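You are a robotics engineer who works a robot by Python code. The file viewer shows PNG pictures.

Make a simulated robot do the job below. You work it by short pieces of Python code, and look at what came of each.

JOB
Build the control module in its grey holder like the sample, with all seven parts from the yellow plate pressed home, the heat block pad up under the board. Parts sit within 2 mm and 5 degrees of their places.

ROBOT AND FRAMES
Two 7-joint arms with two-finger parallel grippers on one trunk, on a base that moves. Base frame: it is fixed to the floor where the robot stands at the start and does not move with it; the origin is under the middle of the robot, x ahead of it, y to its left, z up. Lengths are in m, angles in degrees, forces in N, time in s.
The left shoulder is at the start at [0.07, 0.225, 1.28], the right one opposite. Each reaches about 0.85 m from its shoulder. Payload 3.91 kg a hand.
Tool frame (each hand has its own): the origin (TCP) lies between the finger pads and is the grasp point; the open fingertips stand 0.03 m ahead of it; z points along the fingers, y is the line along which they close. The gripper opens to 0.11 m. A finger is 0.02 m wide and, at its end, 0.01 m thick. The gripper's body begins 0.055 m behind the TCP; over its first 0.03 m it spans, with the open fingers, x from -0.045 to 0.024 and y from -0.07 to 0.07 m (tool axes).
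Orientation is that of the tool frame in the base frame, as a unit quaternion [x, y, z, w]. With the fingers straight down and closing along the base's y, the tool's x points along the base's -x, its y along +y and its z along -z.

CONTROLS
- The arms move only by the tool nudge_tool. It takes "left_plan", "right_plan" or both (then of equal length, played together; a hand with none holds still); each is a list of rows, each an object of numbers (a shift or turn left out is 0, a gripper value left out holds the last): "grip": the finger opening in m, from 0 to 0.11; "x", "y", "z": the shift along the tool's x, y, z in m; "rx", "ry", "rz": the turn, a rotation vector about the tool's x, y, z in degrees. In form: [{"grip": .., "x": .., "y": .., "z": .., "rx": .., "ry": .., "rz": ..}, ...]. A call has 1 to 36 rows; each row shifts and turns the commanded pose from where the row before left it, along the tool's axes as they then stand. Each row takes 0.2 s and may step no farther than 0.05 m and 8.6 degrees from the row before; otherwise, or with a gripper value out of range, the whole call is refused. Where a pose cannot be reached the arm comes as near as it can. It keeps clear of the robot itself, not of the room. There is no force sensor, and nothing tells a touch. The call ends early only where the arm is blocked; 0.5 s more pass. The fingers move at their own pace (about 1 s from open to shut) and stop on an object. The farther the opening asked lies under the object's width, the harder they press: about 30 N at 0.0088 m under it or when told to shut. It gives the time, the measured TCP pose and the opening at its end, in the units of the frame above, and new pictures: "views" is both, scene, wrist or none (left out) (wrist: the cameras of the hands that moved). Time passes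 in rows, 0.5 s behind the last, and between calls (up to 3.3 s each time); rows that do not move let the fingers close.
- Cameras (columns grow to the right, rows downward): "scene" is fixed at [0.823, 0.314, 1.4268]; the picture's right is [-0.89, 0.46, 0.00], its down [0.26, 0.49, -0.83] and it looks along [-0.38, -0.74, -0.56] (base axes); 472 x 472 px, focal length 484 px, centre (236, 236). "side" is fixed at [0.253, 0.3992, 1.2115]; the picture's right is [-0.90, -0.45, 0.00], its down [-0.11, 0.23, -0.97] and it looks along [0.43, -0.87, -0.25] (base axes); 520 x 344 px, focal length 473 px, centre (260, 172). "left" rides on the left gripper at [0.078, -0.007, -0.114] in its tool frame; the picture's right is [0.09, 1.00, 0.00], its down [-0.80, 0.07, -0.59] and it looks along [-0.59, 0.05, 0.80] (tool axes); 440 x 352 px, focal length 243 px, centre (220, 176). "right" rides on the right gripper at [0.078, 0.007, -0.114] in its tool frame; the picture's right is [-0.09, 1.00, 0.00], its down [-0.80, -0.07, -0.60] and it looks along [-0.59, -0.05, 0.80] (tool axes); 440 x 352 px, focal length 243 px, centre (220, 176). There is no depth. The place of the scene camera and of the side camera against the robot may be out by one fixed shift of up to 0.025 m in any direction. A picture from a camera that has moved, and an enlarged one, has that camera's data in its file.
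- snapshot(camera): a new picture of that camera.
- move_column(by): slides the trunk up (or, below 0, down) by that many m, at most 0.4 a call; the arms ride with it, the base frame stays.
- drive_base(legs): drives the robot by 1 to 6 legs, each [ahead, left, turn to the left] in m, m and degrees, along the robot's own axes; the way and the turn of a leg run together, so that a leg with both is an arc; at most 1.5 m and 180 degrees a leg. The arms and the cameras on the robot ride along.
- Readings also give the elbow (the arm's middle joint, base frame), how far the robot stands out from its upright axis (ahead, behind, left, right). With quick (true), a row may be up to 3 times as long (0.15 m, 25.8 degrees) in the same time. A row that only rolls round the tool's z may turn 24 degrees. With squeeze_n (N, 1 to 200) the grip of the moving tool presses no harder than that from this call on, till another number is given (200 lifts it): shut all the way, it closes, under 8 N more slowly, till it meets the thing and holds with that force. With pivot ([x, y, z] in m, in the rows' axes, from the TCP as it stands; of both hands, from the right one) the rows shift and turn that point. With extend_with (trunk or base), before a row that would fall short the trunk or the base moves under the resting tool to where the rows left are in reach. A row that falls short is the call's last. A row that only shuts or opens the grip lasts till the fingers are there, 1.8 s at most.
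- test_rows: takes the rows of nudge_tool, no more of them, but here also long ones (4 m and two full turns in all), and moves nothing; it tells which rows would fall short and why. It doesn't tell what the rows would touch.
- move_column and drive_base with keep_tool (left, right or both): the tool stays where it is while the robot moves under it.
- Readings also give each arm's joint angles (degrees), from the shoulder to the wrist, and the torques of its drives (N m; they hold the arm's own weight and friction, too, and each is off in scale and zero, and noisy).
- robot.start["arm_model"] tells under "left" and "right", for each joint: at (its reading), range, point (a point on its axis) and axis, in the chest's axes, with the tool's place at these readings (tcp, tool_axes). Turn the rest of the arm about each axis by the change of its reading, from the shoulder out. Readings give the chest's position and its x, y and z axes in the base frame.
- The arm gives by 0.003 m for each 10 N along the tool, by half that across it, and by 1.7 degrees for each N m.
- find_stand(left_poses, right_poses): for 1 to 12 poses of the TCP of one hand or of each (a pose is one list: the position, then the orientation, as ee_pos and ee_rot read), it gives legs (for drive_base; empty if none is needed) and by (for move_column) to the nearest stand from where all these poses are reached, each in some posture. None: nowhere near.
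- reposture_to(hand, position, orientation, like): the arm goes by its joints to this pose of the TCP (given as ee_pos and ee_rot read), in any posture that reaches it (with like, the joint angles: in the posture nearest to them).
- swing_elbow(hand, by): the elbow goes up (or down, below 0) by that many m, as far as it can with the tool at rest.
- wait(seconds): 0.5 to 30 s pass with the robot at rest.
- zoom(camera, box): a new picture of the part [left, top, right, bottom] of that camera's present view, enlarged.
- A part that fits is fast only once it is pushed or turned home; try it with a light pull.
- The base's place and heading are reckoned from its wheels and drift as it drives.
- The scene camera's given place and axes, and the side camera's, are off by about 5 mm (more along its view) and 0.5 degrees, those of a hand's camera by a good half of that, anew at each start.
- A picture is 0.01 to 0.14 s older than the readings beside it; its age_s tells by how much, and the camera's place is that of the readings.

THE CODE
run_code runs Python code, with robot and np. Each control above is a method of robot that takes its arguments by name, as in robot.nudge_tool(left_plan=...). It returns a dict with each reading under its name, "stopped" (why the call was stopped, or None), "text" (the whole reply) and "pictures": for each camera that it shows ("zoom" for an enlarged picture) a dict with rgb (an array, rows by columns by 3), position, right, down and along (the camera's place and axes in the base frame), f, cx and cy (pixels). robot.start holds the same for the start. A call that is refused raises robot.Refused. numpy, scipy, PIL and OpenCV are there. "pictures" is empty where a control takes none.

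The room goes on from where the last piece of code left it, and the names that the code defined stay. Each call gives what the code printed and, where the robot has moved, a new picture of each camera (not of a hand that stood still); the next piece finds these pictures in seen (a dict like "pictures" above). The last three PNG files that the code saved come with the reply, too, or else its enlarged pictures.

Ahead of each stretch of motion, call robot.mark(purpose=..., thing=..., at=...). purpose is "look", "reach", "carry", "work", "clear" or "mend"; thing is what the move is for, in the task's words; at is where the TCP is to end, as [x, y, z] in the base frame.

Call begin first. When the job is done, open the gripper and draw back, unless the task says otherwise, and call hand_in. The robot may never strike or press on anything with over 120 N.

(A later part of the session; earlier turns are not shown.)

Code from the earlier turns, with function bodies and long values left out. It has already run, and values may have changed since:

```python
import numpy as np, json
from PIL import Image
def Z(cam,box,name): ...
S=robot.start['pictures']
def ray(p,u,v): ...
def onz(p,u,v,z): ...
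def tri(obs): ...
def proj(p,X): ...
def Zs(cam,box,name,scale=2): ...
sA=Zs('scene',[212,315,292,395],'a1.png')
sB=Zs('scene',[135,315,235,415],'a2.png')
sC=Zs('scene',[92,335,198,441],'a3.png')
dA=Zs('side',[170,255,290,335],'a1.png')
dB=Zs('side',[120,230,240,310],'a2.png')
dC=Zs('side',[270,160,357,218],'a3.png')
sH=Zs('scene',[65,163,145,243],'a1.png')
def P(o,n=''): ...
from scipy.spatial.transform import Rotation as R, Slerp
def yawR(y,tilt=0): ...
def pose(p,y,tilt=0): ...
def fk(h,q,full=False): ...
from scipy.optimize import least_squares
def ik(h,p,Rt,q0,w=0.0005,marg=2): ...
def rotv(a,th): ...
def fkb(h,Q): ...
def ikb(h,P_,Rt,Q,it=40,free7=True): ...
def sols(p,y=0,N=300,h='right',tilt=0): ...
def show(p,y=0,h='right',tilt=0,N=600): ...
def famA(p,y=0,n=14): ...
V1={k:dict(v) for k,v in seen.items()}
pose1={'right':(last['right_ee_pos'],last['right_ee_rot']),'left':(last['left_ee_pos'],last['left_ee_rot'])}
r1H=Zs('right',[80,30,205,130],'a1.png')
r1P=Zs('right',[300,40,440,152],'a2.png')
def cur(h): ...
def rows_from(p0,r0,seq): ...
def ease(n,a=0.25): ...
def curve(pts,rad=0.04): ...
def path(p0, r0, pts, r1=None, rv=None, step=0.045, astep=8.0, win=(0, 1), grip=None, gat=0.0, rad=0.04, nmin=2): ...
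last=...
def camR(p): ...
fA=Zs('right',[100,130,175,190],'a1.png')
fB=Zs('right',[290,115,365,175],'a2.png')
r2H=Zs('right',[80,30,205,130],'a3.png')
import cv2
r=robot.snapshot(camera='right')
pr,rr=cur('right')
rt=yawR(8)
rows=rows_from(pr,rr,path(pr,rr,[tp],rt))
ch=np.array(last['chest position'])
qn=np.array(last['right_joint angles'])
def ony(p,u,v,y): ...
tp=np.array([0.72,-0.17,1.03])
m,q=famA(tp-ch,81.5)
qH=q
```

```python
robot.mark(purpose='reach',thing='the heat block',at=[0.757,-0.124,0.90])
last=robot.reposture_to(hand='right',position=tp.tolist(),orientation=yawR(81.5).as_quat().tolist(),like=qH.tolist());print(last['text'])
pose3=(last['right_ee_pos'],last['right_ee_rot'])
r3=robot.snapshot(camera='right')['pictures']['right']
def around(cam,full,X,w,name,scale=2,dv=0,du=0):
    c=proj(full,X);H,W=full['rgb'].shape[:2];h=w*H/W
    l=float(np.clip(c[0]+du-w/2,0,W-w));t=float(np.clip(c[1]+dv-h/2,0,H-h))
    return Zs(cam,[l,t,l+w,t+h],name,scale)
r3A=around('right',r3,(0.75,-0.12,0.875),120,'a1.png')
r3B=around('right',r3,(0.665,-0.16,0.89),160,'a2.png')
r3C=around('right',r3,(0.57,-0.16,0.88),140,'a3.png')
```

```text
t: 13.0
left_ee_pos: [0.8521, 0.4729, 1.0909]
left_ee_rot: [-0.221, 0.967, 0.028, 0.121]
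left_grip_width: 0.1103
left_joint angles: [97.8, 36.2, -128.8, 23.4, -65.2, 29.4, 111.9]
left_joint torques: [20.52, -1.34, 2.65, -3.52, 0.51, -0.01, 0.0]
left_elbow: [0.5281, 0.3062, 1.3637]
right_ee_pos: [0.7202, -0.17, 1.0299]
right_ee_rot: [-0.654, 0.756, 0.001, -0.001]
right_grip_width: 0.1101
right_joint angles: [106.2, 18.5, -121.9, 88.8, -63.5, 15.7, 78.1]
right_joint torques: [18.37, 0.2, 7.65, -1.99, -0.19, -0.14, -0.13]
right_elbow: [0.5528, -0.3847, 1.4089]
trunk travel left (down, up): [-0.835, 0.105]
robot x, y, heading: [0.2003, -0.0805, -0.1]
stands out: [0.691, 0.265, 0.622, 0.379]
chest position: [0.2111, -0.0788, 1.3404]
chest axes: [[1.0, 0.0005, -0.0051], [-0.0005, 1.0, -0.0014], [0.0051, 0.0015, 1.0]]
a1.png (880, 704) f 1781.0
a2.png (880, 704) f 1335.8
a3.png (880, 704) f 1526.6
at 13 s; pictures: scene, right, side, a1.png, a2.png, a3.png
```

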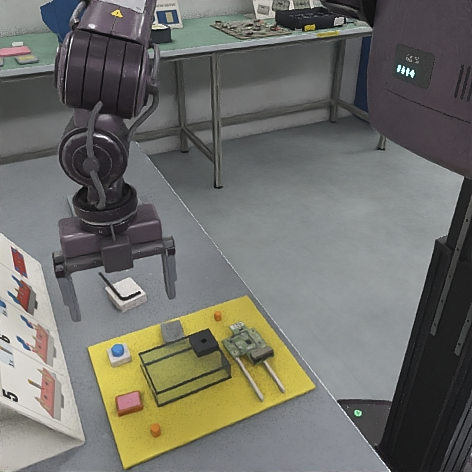

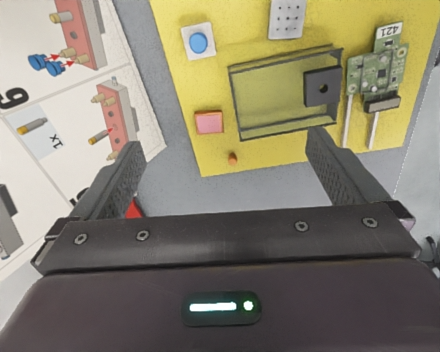

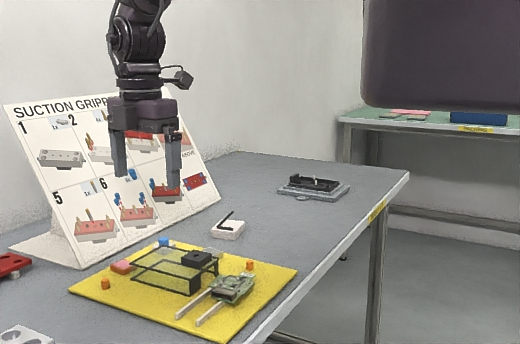

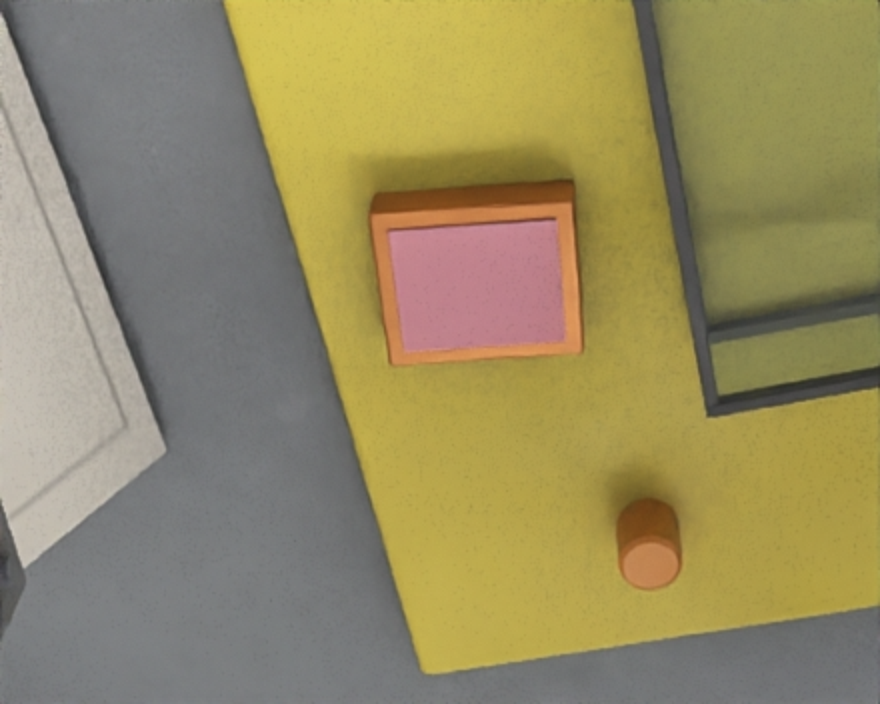

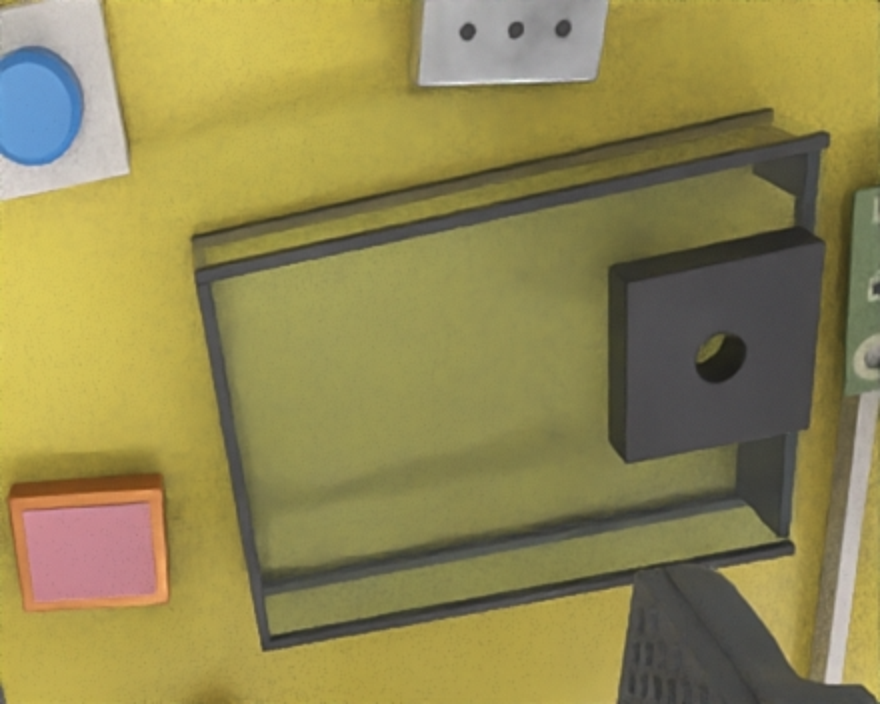

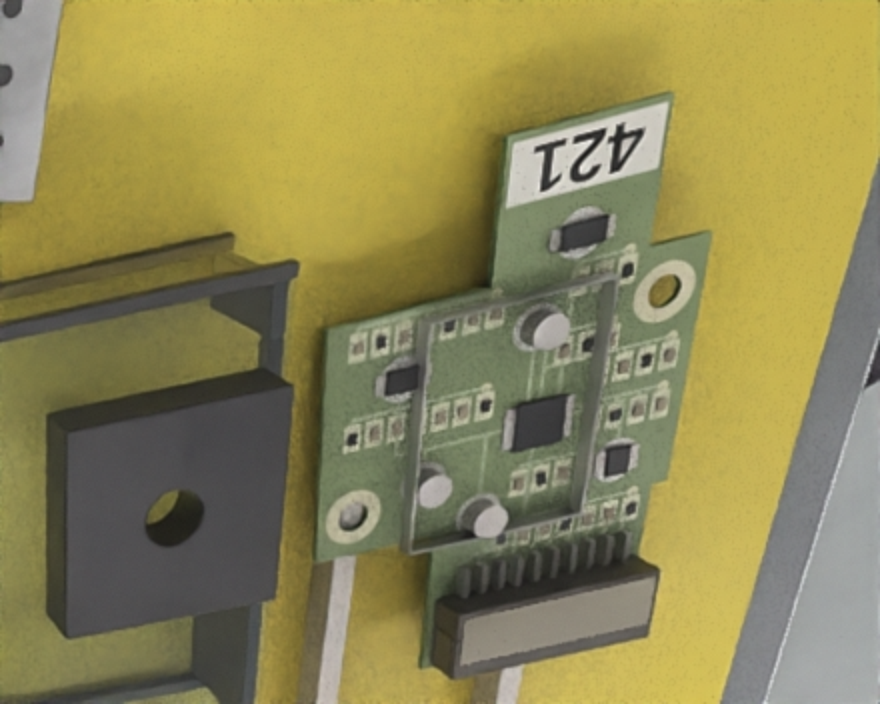

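```python
r3D=Zs('right',[170,0,320,120],'a1.png')
s3F=Zs('scene',[45,225,185,365],'a2.png')
d3F=Zs('side',[90,120,211,200],'a3.png')
```

```text
a1.png (880, 704) f 1424.8
a2.png (944, 944) f 3264.8
a3.png (1040, 688) f 4061.8
at 13 s; pictures: a1.png, a2.png, a3.png
```

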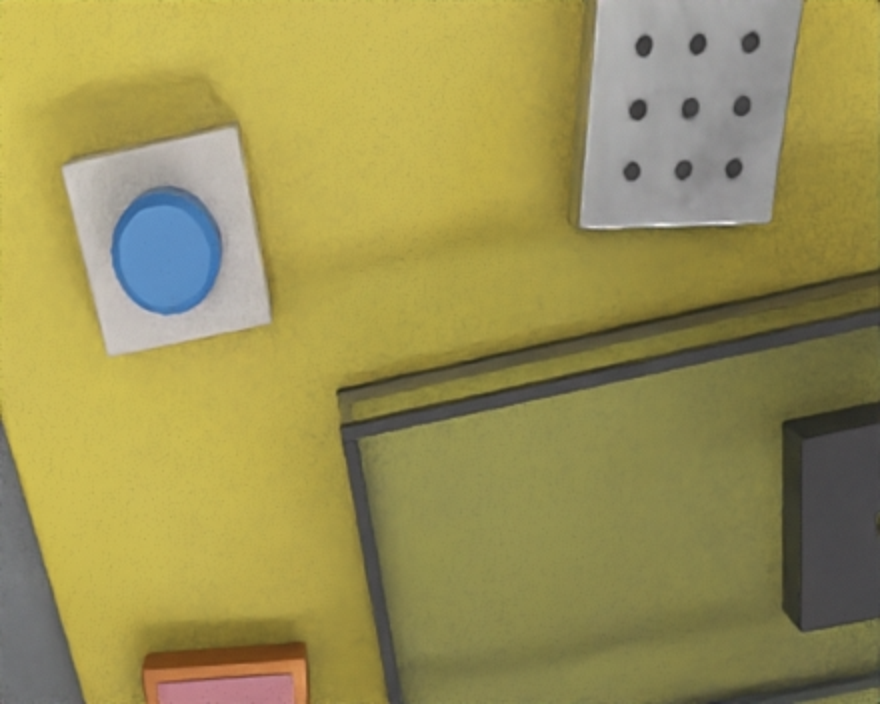

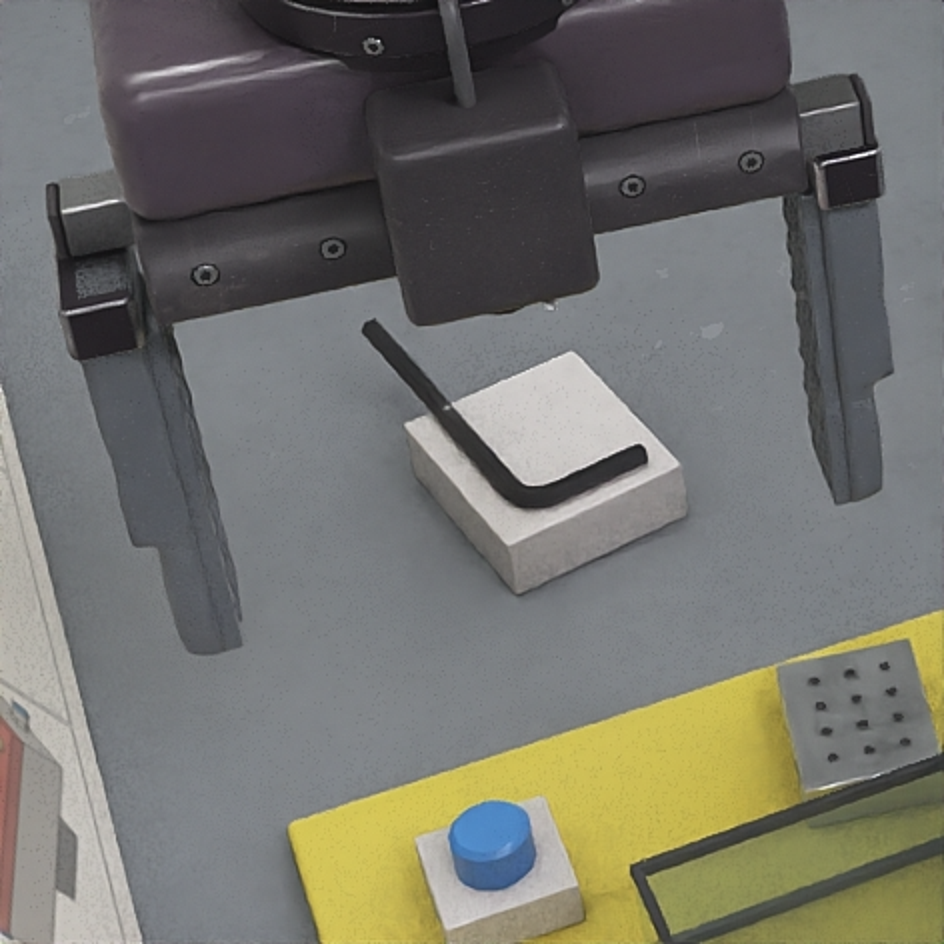

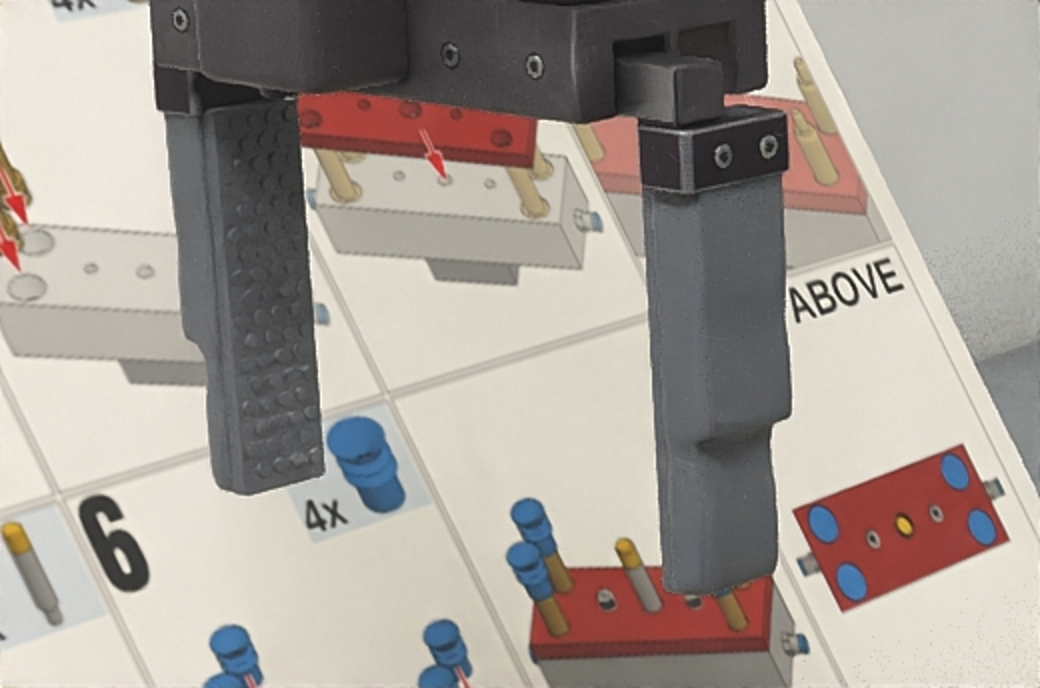

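```python
rr=R.from_quat(pose3[1]);print(rr.inv().apply(np.array(r3['position'])-pose3[0]),(rr.inv().as_matrix()@camR(r3)).T.ravel())
M0=R.from_matrix(np.array([[-0.0858,0.9963,-0.0018],[-0.8004,-0.0700,-0.5954],[-0.5933,-0.0495,0.8034]]).T)
m0=np.array([0.0795,0.0065,-0.1143])
# tool-pose priors of the hand camera views
TV={}
def addview(name,pic,ee):
    Rt=R.from_matrix(camR(pic))*M0.inv()
    TV[name]=(0.5*(np.array(ee,float)+np.array(pic['position'])-Rt.apply(m0)),Rt)
addview('v1',r1H,pose1['right'][0]);addview('v2',r2H,[0.5923,-0.5556,1.1768]);addview('v3',r3,pose3[0])
OBS=[]
def ob(view,pic,d,s=2.0):
    for n,(u,v) in d.items(): OBS.append((view,n,(u-pic['cx'])/pic['f'],(v-pic['cy'])/pic['f'],s/pic['f']))
ob('scene',sH,dict(postF=(362,286),postN=(548,361),scrN=(557,637),Hpp=(133,685),Hmp=(921,495),Hmm=(762,239),Hpm=(20,396),Spp=(177,606),Smp=(841,453),Spm=(88,385),Ipp=(209,580),Imp=(803,446),seatF=(371,341),seatN=(556,420)),2.5)
ob('side',dC,dict(postF=(523,175),postN=(550,241),scrN=(390,432),Hpp=(89,349),Hmp=(762,456),Hmm=(950,305),Spp=(164,310),Smp=(727,397),Smm=(882,283),Ipp=(211,309),Imp=(714,385),seatF=(522,229),seatN=(549,301)),2.5)
ob('v2',r2H,dict(Hmm=(99,63),Hmp=(630,33),Hpp=(720,672),Hpm=(290,688),Smm=(158,126),Smp=(580,105),Spp=(666,643),Imm=(192,156),Imp=(556,139),Ipp=(638,623),Ipm=(328,634),scrN=(731,381),scrF=(157,407),postN=(498,364),postF=(327,481)),2)
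ob('v1',r1H,dict(Hmm=(101,58),Hmp=(636,27),Hpp=(726,669),Hpm=(293,686),Smm=(161,120),Smp=(586,99),Spp=(671,640),Imm=(195,151),Imp=(561,134),Ipp=(643,620),Ipm=(331,633),scrN=(738,377),scrF=(159,403),postN=(503,360),postF=(330,478)),2)
ob('scene',sA,dict(h1=(481,194),h2=(267,451),c1=(356,224),c2=(334,378),c3=(432,388),tabA=(353,70),tabB=(198,131),bA=(497,146),bB=(106,301),bC=(255,505)),2.5)
ob('side',dA,dict(h1=(687,243),h2=(377,252),c1=(587,198),c2=(443,235),c3=(471,268),tabA=(744,168),tabB=(626,144),bA=(738,229),bB=(441,167),bC=(328,264),cap2=(690,52)),2.5)
ob('v3',r3C,dict(h1=(665,290),h2=(353,516),c1=(551,330),c2=(435,487),c3=(490,518),tabA=(673,93),tabB=(505,137),bA=(710,231),bB=(326,327),bC=(314,562),boss=(175,518)),2)
ob('scene',sB,dict(boss=(649,241),bossA=(592,352),bossB=(793,281),cvA=(200,738),cvB=(35,362),cvC=(693,127),cvD=(906,463),l11=(290,103),l13=(389,83),l21=(299,139),l23=(398,118),l31=(307,174),l33=(407,154),l41=(316,211),l43=(417,189)),2)
ob('side',dB,dict(boss=(661,217),bossA=(529,237),bossB=(687,275),bossC=(792,203),bossD=(637,168),cvA=(86,281),cvB=(371,125),cvD=(601,416),btn=(379,76)),2.5)
ob('v3',r3B,dict(boss=(720,357),bossA=(627,462),bossB=(809,429),bossC=(824,240),bossD=(626,282),cvA=(263,648),cvB=(196,273),cvC=(829,133),cvD=(794,552)),2)
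ob('v3',r3D,dict(l21=(644,45),l23=(750,42),l31=(638,109),l33=(742,105),l41=(632,171),l43=(734,168),btn=(165,255),wA=(64,168),wB=(238,126),wC=(270,321),wD=(109,355)),1.5)
ob('v1',r1P,dict(l11=(730,245),l13=(769,177),l21=(761,249),l23=(801,181),l31=(790,253),l33=(831,186),l41=(821,257),l43=(862,190),btn=(706,543),wB=(653,483),wC=(754,482),wA=(614,577),xA=(137,333),xB=(366,278),xC=(355,448),xD=(141,497)),2)
ob('scene',s3F,dict(xA=(571,352),xB=(683,466),xC=(509,544),xD=(405,425)),2)
ob('scene',sC,dict(btn=(230,114),wA=(130,128),wB=(299,72),wC=(345,191),wD=(169,250),pA=(224,552),pB=(405,504),pC=(427,617),pD=(244,667),cap1=(565,820)),2)
ob('v3',r3A,dict(pA=(389,230),pB=(555,220),pC=(565,344),pD=(405,351),cap1=(651,565)),1.5)
# points fixed to the tool (name starts with T): pad corners at the fingertips
TP={'Tmp':(0.0095,-0.055,0.03),'Tmm':(-0.0095,-0.055,0.03),'Tpp':(0.0095,0.055,0.03),'Tpm':(-0.0095,0.055,0.03)}
ob('v2',fA,dict(Tmp=(471,123),Tmm=(558,404)),5);ob('v2',fB,dict(Tpp=(215,143),Tpm=(172,448)),5)
FOBS=[]
def fob(cam,view,pic,d,s=4):
    for n,(u,v) in d.items(): FOBS.append((cam,view,n,(u-pic['cx'])/pic['f'],(v-pic['cy'])/pic['f'],s/pic['f']))
fob('scene','v3',s3F,dict(Tmm=(243,648),Tpm=(836,503)))
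fob('side','v3',d3F,dict(Tmm=(247,495),Tmp=(326,474),Tpm=(664,588)))
def bundle(verbose=True,x0=None):
    views=list(TV);cnt={}
    for o in OBS: cnt.setdefault(o[1],set()).add(o[0])
    names=[n for n in cnt if n not in TP and len(cnt[n])>1]
    def cams(x):
        C={};T={}
        for i,c in enumerate(('scene','side')):
            C[c]=(np.array(S[c]['position'])+x[0:3]+x[3+6*i:6+6*i],R.from_rotvec(x[6+6*i:9+6*i]).as_matrix()@R.from_matrix(camR(S[c])).as_matrix())
        mp=m0+x[15:18];mR=R.from_rotvec(x[18:21])*M0
        for i,v in enumerate(views):
            d=x[21+6*i:27+6*i];p=TV[v][0]+d[:3];r=R.from_rotvec(d[3:])*TV[v][1]
            T[v]=(p,r);C[v]=(p+r.apply(mp),(r*mR).as_matrix())
        return C,T,mp,mR
    nc=21+6*len(views)
    sg=np.r_[[0.015]*3,([0.005]*3+[0.008]*3)*2,[0.003]*3,[0.005]*3,([0.001]*3+[0.002]*3)*len(views)]
    C,T,_,_=cams(np.zeros(nc));X0=[]
    for n in names:
        if n in PT: X0.append(PT[n]);continue
        A=np.eye(3)*1e-4;b=np.array([0.65,-0.4,0.88])*1e-4
        for o in OBS:
            if o[1]==n:
                d=C[o[0]][1]@np.array([o[2],o[3],1]);d/=np.linalg.norm(d);M=np.eye(3)-np.outer(d,d);A+=M;b+=M@C[o[0]][0]
        X0.append(np.linalg.solve(A,b))
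    idx={n:i for i,n in enumerate(names)};use=[o for o in OBS if o[1] in idx or o[1] in TP]
    def f(x):
        C,T,_,_=cams(x);X=x[nc:].reshape(-1,3);res=[]
        for v,n,a,b,s in use:
            Pw=T[v][0]+T[v][1].apply(TP[n]) if n in TP else X[idx[n]]
            c=(Pw-C[v][0])@C[v][1];res+=[(c[0]/c[2]-a)/s,(c[1]/c[2]-b)/s]
        for cam,v,n,a,b,s in FOBS:
            c=(T[v][0]+T[v][1].apply(TP[n])-C[cam][0])@C[cam][1];res+=[(c[0]/c[2]-a)/s,(c[1]/c[2]-b)/s]
        return np.r_[res,x[:nc]/sg]
    s=least_squares(f,np.r_[np.zeros(nc),np.ravel(X0)],x_scale=0.001,loss='soft_l1',f_scale=2,max_nfev=30)
    C,T,mp,mR=cams(s.x);PT.update({n:s.x[nc:].reshape(-1,3)[i] for n,i in idx.items()})
    if verbose:
        res=s.fun[:2*(len(use)+len(FOBS))].reshape(-1,2)
        print('rms',res.std(),'priors',np.round(s.fun[-nc:],1))
        for o,e in zip(use+[(o[0],o[2]) for o in FOBS],res):
            if np.abs(e).max()>2: print(o[0],o[1],np.round(e,1))
        print('mount',mp,np.degrees(s.x[18:21]))
    return C,T,mp,mR
PT={}
CC,TT,mp,mR=bundle()
for n,X in PT.items(): print(n,X)
print(TT['v3'][0],CC['scene'][0],CC['side'][0])
```

```text
[ 0.0777  0.0091 -0.1134] [-0.0889  0.9961  0.0018 -0.8002 -0.0703 -0.5956 -0.593  -0.0544  0.8033]
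rms 0.42383786458442885 priors [-0.8 -0.3 -0.4 -0.3 -0.6 -0.2  0.5 -1.  -1.1  0.   0.5  0.1  0.3  0.3 -0.7  0.7 -0.9  0.1 -0.2  0.5 -0.4 -0.2  0.9 -0.2  0.4 -0.1  0.4  0.3  0.   0.1 -0.2
 -0.1 -0.  -0.1 -0.9  0.1 -0.3  0.3  0.1]
mount [ 0.0816  0.0038 -0.1139] [-0.0599  0.1333 -0.1139]
postF [ 0.6334 -0.7175  0.8875]
postN [ 0.6103 -0.6703  0.8877]
scrN [ 0.6268 -0.6231  0.8569]
Hpp [ 0.7011 -0.6387  0.8601]
Hmp [ 0.5512 -0.632   0.8608]
Hmm [ 0.5466 -0.7494  0.8611]
Hpm [ 0.696  -0.7563  0.8604]
Spp [ 0.6888 -0.6502  0.8672]
Smp [ 0.563  -0.6444  0.8676]
Ipp [ 0.6819 -0.6563  0.8674]
Imp [ 0.5688 -0.6513  0.8674]
seatF [ 0.6337 -0.7182  0.8751]
seatN [ 0.6105 -0.6707  0.8746]
Smm [ 0.559  -0.7383  0.8674]
Imm [ 0.5669 -0.7376  0.8564]
Ipm [ 0.7001 -0.7618  0.8133]
scrF [ 0.6132 -0.7514  0.887 ]
h1 [ 0.5325 -0.1631  0.8689]
h2 [ 0.5787 -0.137   0.8688]
c1 [ 0.5519 -0.1625  0.8732]
c2 [ 0.5673 -0.1405  0.873 ]
c3 [ 0.5573 -0.1328  0.8731]
tabA [ 0.5365 -0.1919  0.8687]
tabB [ 0.5603 -0.1917  0.8684]
bA [ 0.5267 -0.1703  0.8687]
bB [ 0.5853 -0.1698  0.8684]
bC [ 0.5844 -0.13    0.8686]
boss [ 0.6196 -0.1555  0.8989]
bossA [ 0.6364 -0.1395  0.8984]
bossB [ 0.6033 -0.1382  0.8984]
cvA [ 0.7108 -0.11    0.8871]
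cvB [ 0.7087 -0.1883  0.8866]
cvC [ 0.5982 -0.1857  0.8867]
cvD [ 0.6002 -0.1071  0.8871]
l11 [ 0.6491 -0.2381  0.8703]
l13 [ 0.6326 -0.2346  0.8702]
l21 [ 0.6508 -0.2295  0.8702]
l23 [ 0.6345 -0.2261  0.8703]
l31 [ 0.6526 -0.2213  0.8703]
l33 [ 0.6361 -0.2179  0.8702]
l41 [ 0.6543 -0.2128  0.8703]
l43 [ 0.6379 -0.2094  0.8704]
bossC [ 0.6026 -0.1717  0.8984]
bossD [ 0.6359 -0.1724  0.8983]
btn [ 0.7314 -0.2198  0.8801]
wA [ 0.7454 -0.2347  0.8695]
wB [ 0.716  -0.2337  0.8692]
wC [ 0.7177 -0.2045  0.8691]
wD [ 0.7469 -0.2058  0.8692]
xA [ 0.6604 -0.3888  0.8664]
xB [ 0.6501 -0.3299  0.8669]
xC [ 0.6981 -0.3216  0.8676]
xD [ 0.7083 -0.38    0.8668]
pA [ 0.756  -0.1446  0.8677]
pB [ 0.7291 -0.1401  0.8678]
pC [ 0.7326 -0.1184  0.8681]
pD [ 0.7595 -0.1232  0.8677]
cap1 [ 0.7269 -0.0735  0.8715]
[ 0.7193 -0.1699  1.0295] [0.8095 0.3066 1.42  ] [0.2409 0.3968 1.2061]
at 13 s; pictures: none, as the robot has not moved
```

```python
def cal(pic,view):
    q=dict(pic);p,Rm=CC[view];q['position']=p;q['right'],q['down'],q['along']=Rm[:,0],Rm[:,1],Rm[:,2];return q
cH,cd,c2=cal(sH,'scene'),cal(dC,'side'),cal(r2H,'v2')
P([(cH,355,397),(c2,385,477)],'pocket +x-y')
P([(cH,545,354),(c2,347,318)],'pocket -x-y')
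P([(cH,391,464),(c2,514,475)],'pocket +x+y')
P([(cH,585,422),(c2,482,313),(cd,646,286)],'pocket -x+y')
P([(cH,667,249),(c2,206,180),(cd,812,253)],'rim -x-y')
P([(cH,766,405),(c2,538,163),(cd,702,343)],'rim -x+y')
P([(cH,175,442),(c2,566,653),(cd,239,195)],'port top +x+y')
P([(cH,139,355),(c2,422,660),(cd,310,154)],'port top +x-y')
P([(cH,187,347),(c2,416,626),(cd,347,157)],'port top -x-y')
P([(cH,641,338),(c2,388,241),(cd,698,286)],'rib-x top -y')
P([(cH,665,375),(c2,453,240),(cd,668,303)],'rib-x top +y')
P([(cH,672,294),(c2,238,195)],'floor -x-y')
cC=cal(sC,'scene');c3=cal(r3A,'v3');cB=cal(dB,'side')
P([(cC,205,548),(c3,370,212)],'block +x-y')
P([(cC,421,490),(c3,574,202)],'block -x-y')
P([(cC,451,628),(c3,583,352)],'block -x+y')
P([(cC,230,690),(c3,391,365)],'block +x+y')
P([(cC,457,664),(cB,39,390)],'block bottom -x+y')
P([(cal(sB,'scene'),220,871),(cB,96,429)],'cover bottom +x+y')
P([(cal(sB,'scene'),911,592),(cB,601,575)],'cover bottom -x+y')
P([(cal(sA,'scene'),836,925),(cal(dA,'side'),231,614)],'rail bottom')
P([(cal(sA,'scene'),836,879),(cal(dA,'side'),229,567)],'rail top')
def draw(pic,polys,name,pts=()):
    im=pic['rgb'].copy()
    for pl in polys:
        uv=proj(pic,np.array(pl));cv2.polylines(im,[np.round(uv*16).astype(np.int32)],True,(255,0,0),1,cv2.LINE_AA,4)
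    for X in pts:
        u,v=proj(pic,X);cv2.drawMarker(im,(int(round(u)),int(round(v))),(0,255,255),cv2.MARKER_CROSS,13,1)
    Image.fromarray(im).save(name)
def ortho(pic,c,z,w,h,res=0.0001,yaw=0):
    # top view: image right = +x', image up = +y'
    xs=(np.arange(int(w/res))+0.5)*res-w/2;ys=h/2-(np.arange(int(h/res))+0.5)*res
    Xg,Yg=np.meshgrid(xs,ys);ca,sa=np.cos(np.radians(yaw)),np.sin(np.radians(yaw))
    Pw=np.stack([c[0]+ca*Xg-sa*Yg,c[1]+sa*Xg+ca*Yg,np.full_like(Xg,z)],-1)
    uv=proj(pic,Pw).astype(np.float32)-0.5
    return cv2.remap(pic['rgb'],uv[...,0],uv[...,1],cv2.INTER_CUBIC)
def gam(im,g=0.6): return (255*(im/255.)**g).astype(np.uint8)
def grid(im,res,step=0.005):
    im=im.copy();H,W=im.shape[:2];n=int(step/res+0.5)
    for k in range(-30,31):
        for j in range(-30,31):
            u,v=W//2+k*n,H//2+j*n
            if 0<=u<W and 0<=v<H: cv2.drawMarker(im,(u,v),(255,0,0) if (k==0 or j==0) else (0,255,255),cv2.MARKER_CROSS,5,1)
    return im
cen=0.5*(PT['postF']+PT['postN']);print(cen)
Image.fromarray(np.vstack([grid(gam(ortho(p_,cen,0.868,0.13,0.07,0.000125,-2.6)),0.000125) for p_ in (c2,cH)])).save('a1.png')
```

```text
pocket +x-y [ 0.6397 -0.7111  0.8675] [0.3 0.3]
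pocket -x-y [ 0.6022 -0.7088  0.8683] [0.4 0.4]
pocket +x+y [ 0.6411 -0.6784  0.8695] [0.1 0.1]
pocket -x+y [ 0.5997 -0.6775  0.8735] [5.8 3.4 8.5]
rim -x-y [ 0.5707 -0.7282  0.8749] [0.3 1.2 0.9]
rim -x+y [ 0.5727 -0.6551  0.875 ] [1.  0.6 0.6]
port top +x+y [ 0.6804 -0.6707  0.8889] [0.3 0.3 0.3]
port top +x-y [ 0.6789 -0.7069  0.8894] [0.1 0.1 0.2]
port top -x-y [ 0.6699 -0.7057  0.8897] [0.3 0.2 0.3]
rib-x top -y [ 0.5858 -0.6925  0.8753] [1.2 0.9 0.4]
rib-x top +y [ 0.5866 -0.6773  0.8752] [0.3 0.5 0.3]
floor -x-y [ 0.5732 -0.7252  0.8667] [1.1 1.1]
block +x-y [ 0.7584 -0.1478  0.8665] [0.1 0.1]
block -x-y [ 0.7257 -0.142   0.867 ] [0.1 0.1]
block -x+y [ 0.73   -0.1157  0.867 ] [0.1 0.1]
block +x+y [ 0.7625 -0.1209  0.867 ] [0.1 0.1]
block bottom -x+y [ 0.73   -0.1157  0.8584] [0.1 0.1]
cover bottom +x+y [ 0.7109 -0.1093  0.8583] [0.2 0.2]
cover bottom -x+y [ 0.6003 -0.1062  0.8586] [0.1 0.1]
rail bottom [ 0.5498 -0.0482  0.8587] [0.1 0.1]
rail top [ 0.55   -0.0486  0.8665] [0.2 0.2]
[ 0.6219 -0.6939  0.8876]
at 13 s; pictures: a1.png
```

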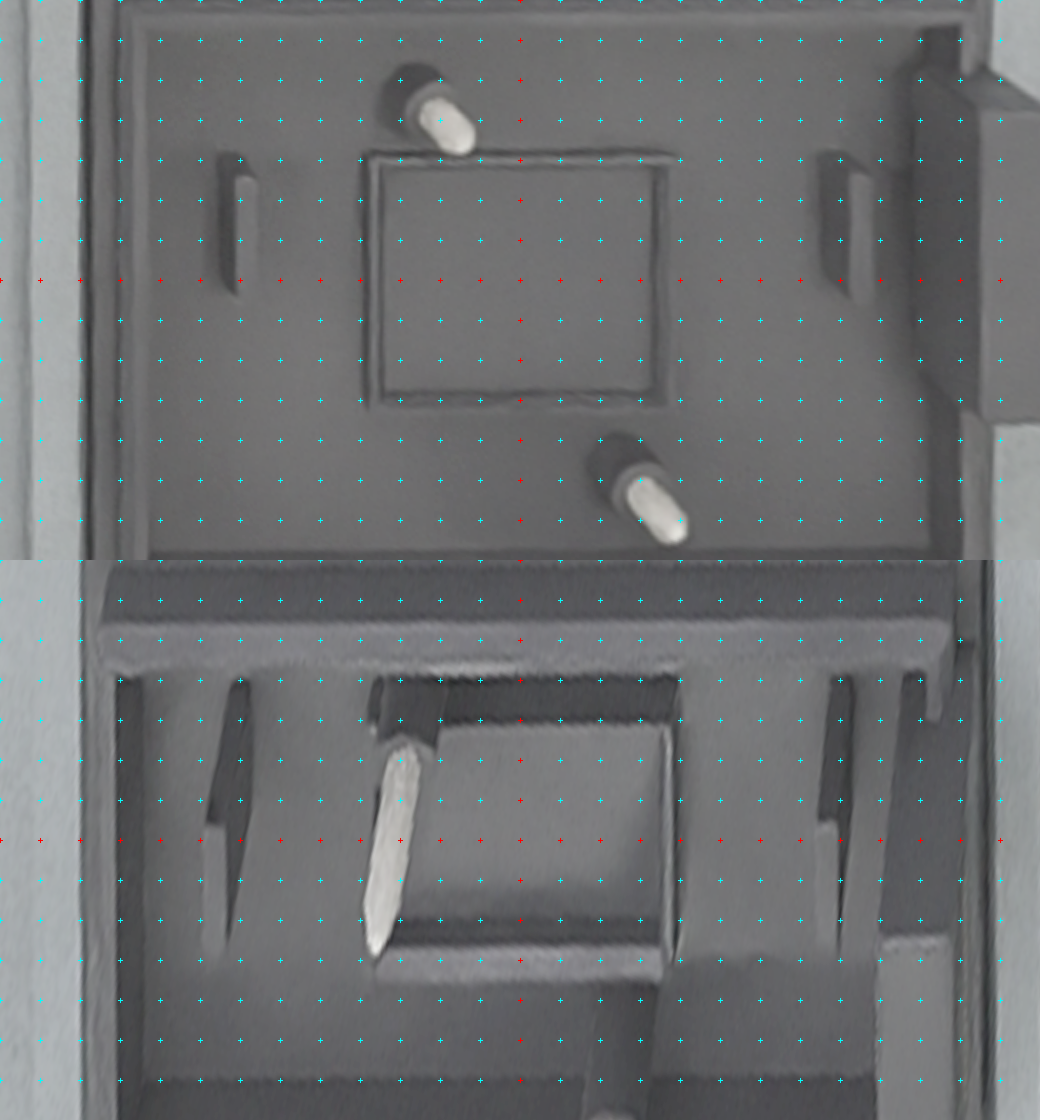

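```python
est=[TT['v3'][0].copy(),TT['v3'][1]]   # best estimate of the true tool pose
def run(seq,views='none',squeeze=None,test=True):
    global last,est
    rows=rows_from(est[0],est[1],seq)
    if test:
        t=robot.test_rows(right_plan=rows)['text']
        if not t.startswith('every'): print('TEST:',t);raise RuntimeError('not in reach')
    kw={} if squeeze is None else dict(squeeze_n=squeeze)
    last=robot.nudge_tool(right_plan=rows,views=views,**kw)
    est=[np.array(seq[-1][0],float),seq[-1][1]]
    pm,rm=cur('right')
    print('rows',len(rows),'t',last['t'],'stopped',last['stopped'],'aim',est[0],'read-aim mm',np.round((pm-est[0])*1000,1),'rot',np.round(np.degrees((rm*est[1].inv()).as_rotvec()),2),'grip',last['right_grip_width'])
    print('  q',last['right_joint angles'],'tq',last['right_joint torques'],'chest',last['chest position'])
    return last
def mv(pts,yaw=None,**kw):
    return path(est[0],est[1],pts,None if yaw is None else yawR(yaw),**kw)
def shot(name):
    full=robot.snapshot(camera='right')['pictures']['right']
    addview(name,full,last['right_ee_pos'])
    p,r=TV[name];CC[name]=(p+r.apply(mp),(r*mR).as_matrix());TT[name]=(p,r)
    return cal(full,name)
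FS={c:cal(S[c],c) for c in ('scene','side')}
def fz(c,X,w,name,**kw): return cal(around(c,FS[c],X,w,name,**kw),c)
hb=np.array([0.7442,-0.1316,0.8584])
run(mv([(hb[0],hb[1],0.97),(hb[0],hb[1],0.905)],80.5,step=0.022,grip=0.039))
w4=shot('v4');print(TT['v4'][0])
r4=cal(around('right',w4,hb+[0,0,0.01],130,'a1.png',dv=10),'v4')
s4=fz('scene',hb+[0,0,0.02],80,'a2.png');d4=fz('side',hb+[0,0,0.02],90,'a3.png')
```

```text
rows 8 t 15.2 stopped None aim [ 0.7442 -0.1316  0.905 ] read-aim mm [-0.4  0.6 -1.9] rot [-0.06  0.25  0.26] grip 0.0395
  q [89.1, 4.7, -127.1, 65.8, -54.9, 13.3, 74.9] tq [19.72, -0.72, 6.62, -2.16, -0.11, -0.07, -0.18] chest [0.2103, -0.0796, 1.3398]
[ 0.7434 -0.1308  0.9025]
a1.png (880, 704) f 1644.0
a2.png (944, 944) f 5713.4
a3.png (1040, 688) f 5460.8
at 15 s; pictures: scene, right, side, a1.png, a2.png, a3.png
```

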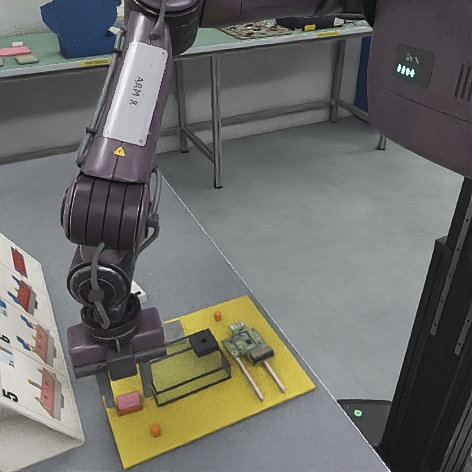

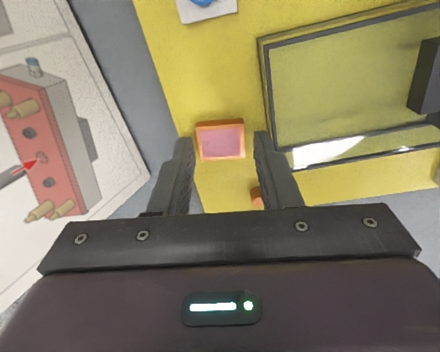

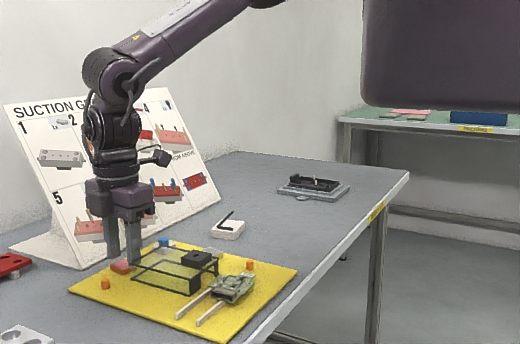

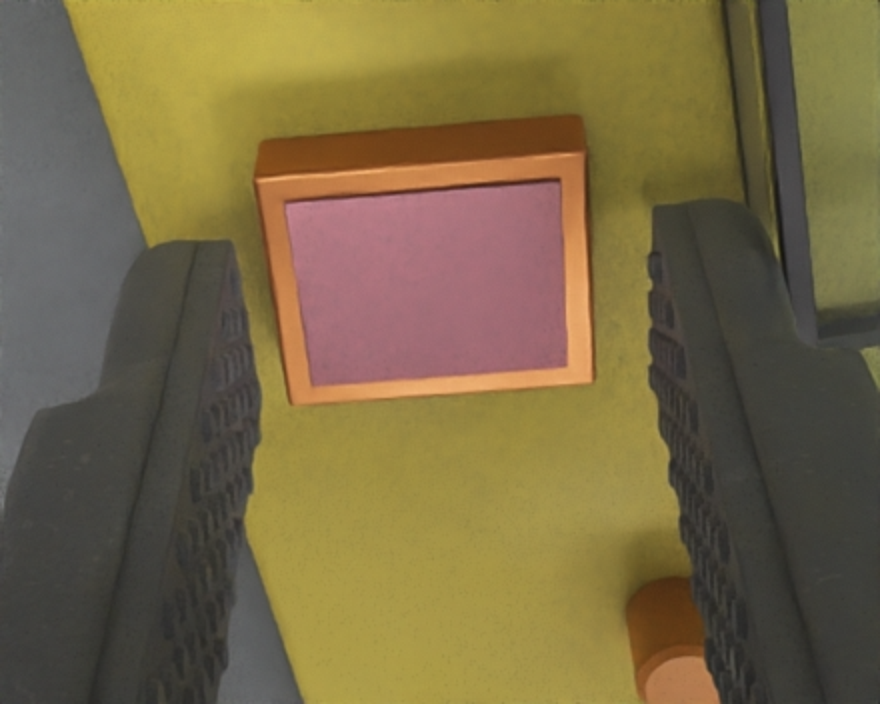

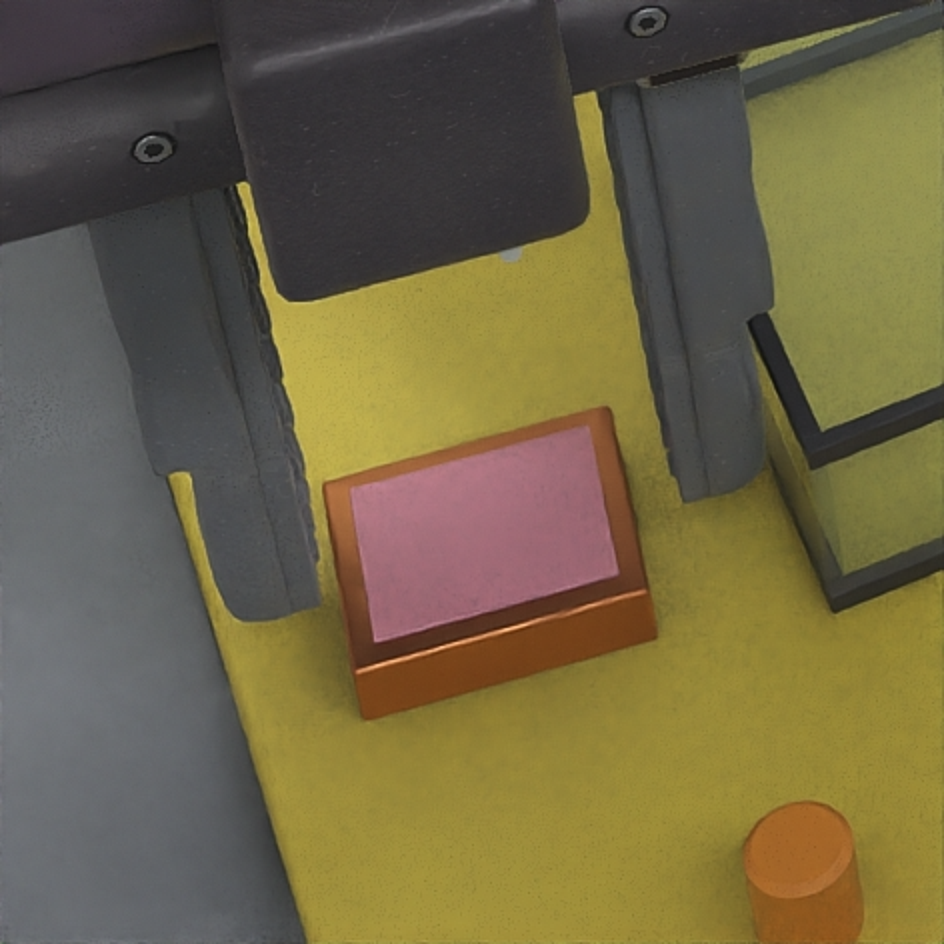

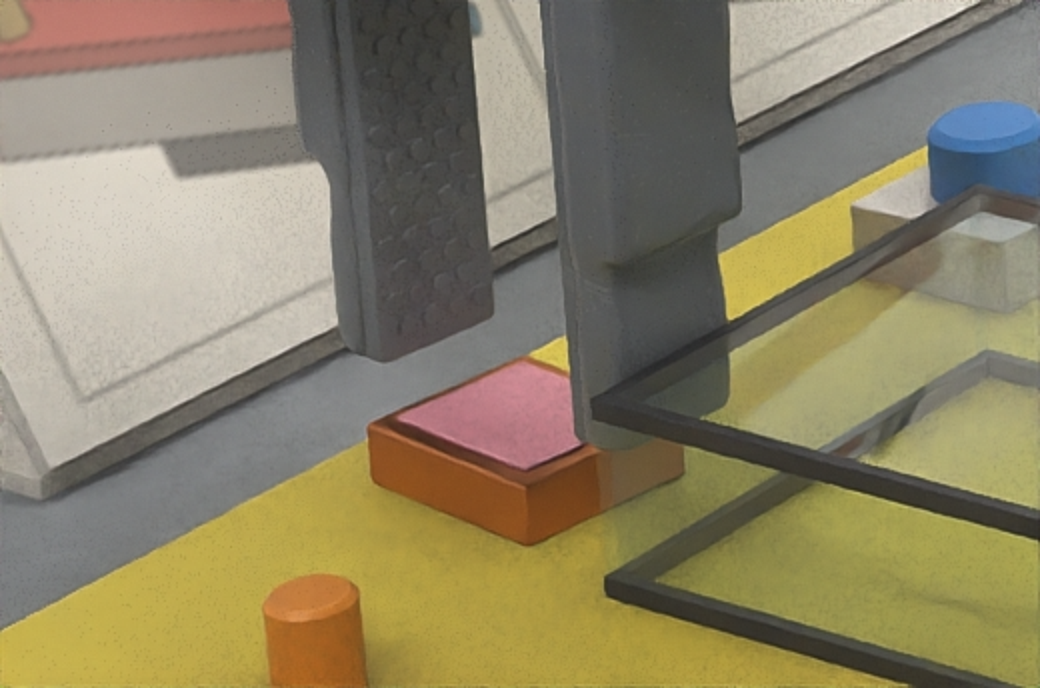

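```python
def tips(tag,w):
    for a,sy in (('m',-1),('p',1)):
        for b,sx in (('m',-1),('p',1)): TP['T'+a+b+tag]=(sx*0.0095,sy*(w/2+0.0003),0.03)
tips('4',0.0395)
ob('v4',r4,dict(pA=(285,202),pB=(560,181),pC=(567,368),pD=(311,386),kA=(254,178),kB=(586,152),kC=(594,382),kD=(291,405)),1.5)
ob('v4',r4,dict(Tmp4=(233,240),Tpp4=(653,207)),3)
ob('scene',s4,dict(pA=(350,488),pB=(589,425),pC=(618,575),pD=(374,642),kA=(324,483),kB=(609,405),kC=(649,589),kD=(356,671),cap1=(800,846)),2)
ob('side',d4,dict(pC=(527,469),pD=(392,415),pA=(524,361),kC=(527,487),kD=(368,425),cap1=(311,594)),2)
ob('v3',r3A,dict(kA=(370,212),kB=(574,202),kC=(583,352),kD=(391,365)),1.5)
fob('scene','v4',s4,dict(Tmm4=(320,606),Tpm4=(684,504)))
fob('side','v4',d4,dict(Tmm4=(384,362),Tmp4=(494,316),Tpm4=(576,441)))
CC,TT,mp,mR=bundle();FS={c:cal(S[c],c) for c in ('scene','side')}
def yawof(r):
    y=r.apply([0,1,0]);return np.degrees(np.arctan2(-y[0],y[1]))
print(TT['v4'][0],yawof(TT['v4'][1]),TT['v4'][1].apply([0,0,1]))
K=np.array([PT['k'+c] for c in 'ABCD']);print(K,K.mean(0))
e=(K[0]-K[1]+K[3]-K[2])/2;print(np.linalg.norm(e),np.degrees(np.arctan2(e[1],e[0])));e=(K[3]-K[0]+K[2]-K[1])/2;print(np.linalg.norm(e),np.degrees(np.arctan2(-e[0],e[1])))
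print(PT['postF'],PT['postN'],PT['seatF'])
```

```text
rms 0.4584742192053607 priors [-0.7 -0.3 -0.5 -0.4 -0.5 -0.2  0.3 -1.  -1.1  0.1  0.4  0.1  0.2  0.4 -0.8  0.7 -0.8  0.1 -0.1  0.3 -0.3 -0.1  1.1 -0.2  0.5 -0.1  0.5  0.4  0.2  0.1 -0.
 -0.1  0.   0.4 -0.5 -0.5 -0.3  0.1  0.1 -0.6 -0.7  0.7  0.   0.1  0. ]
side Ipp [-2.  -0.5]
mount [ 0.0817  0.004  -0.1139] [-0.0338  0.0955 -0.0827]
[ 0.7428 -0.1315  0.9033] 80.55804611446764 [-0.0014 -0.0024 -1.    ]
[[ 0.7589 -0.1471  0.8663]
 [ 0.7263 -0.1417  0.8667]
 [ 0.7305 -0.1153  0.8665]
 [ 0.7631 -0.1205  0.8664]] [ 0.7447 -0.1311  0.8665]
0.033007810863520566 -9.271848485592317
0.02685491146588989 -9.102469002989709
[ 0.6335 -0.7174  0.8875] [ 0.6105 -0.6701  0.8876] [ 0.6339 -0.7182  0.8751]
at 15 s; pictures: none, as the robot has not moved
```

```python
est=[TT['v4'][0].copy(),TT['v4'][1]]
g=np.array([0.7447,-0.1311,0.8923])
seq=mv([g+[0,0,0.005],g],80.8,step=0.006)
seq+=[(g,yawR(80.8),None),(g,yawR(80.8),0.0)]
run(seq)
w5=shot('v5');print(TT['v5'][0])
r5=cal(around('right',w5,hb+[0,0,0.01],110,'a1.png',dv=0),'v5')
s5=fz('scene',hb+[0,0,0.02],80,'a2.png');d5=fz('side',hb+[0,0,0.02],90,'a3.png')
```

```text
rows 4 t 16.6 stopped None aim [ 0.7447 -0.1311  0.8923] read-aim mm [ 2.7 -2.2  0.6] rot [ 0.32 -0.03 -0.04] grip 0.033
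  q [86.4, 4.9, -125.0, 62.9, -55.8, 11.9, 72.2] tq [19.08, -0.87, 6.03, -1.89, -0.08, -0.15, -0.17] chest [0.2103, -0.0794, 1.3398]
[ 0.7469 -0.1319  0.8925]
a1.png (880, 704) f 1943.0
a2.png (944, 944) f 5713.4
a3.png (1040, 688) f 5455.2
at 17 s; pictures: scene, right, side, a1.png, a2.png, a3.png
```

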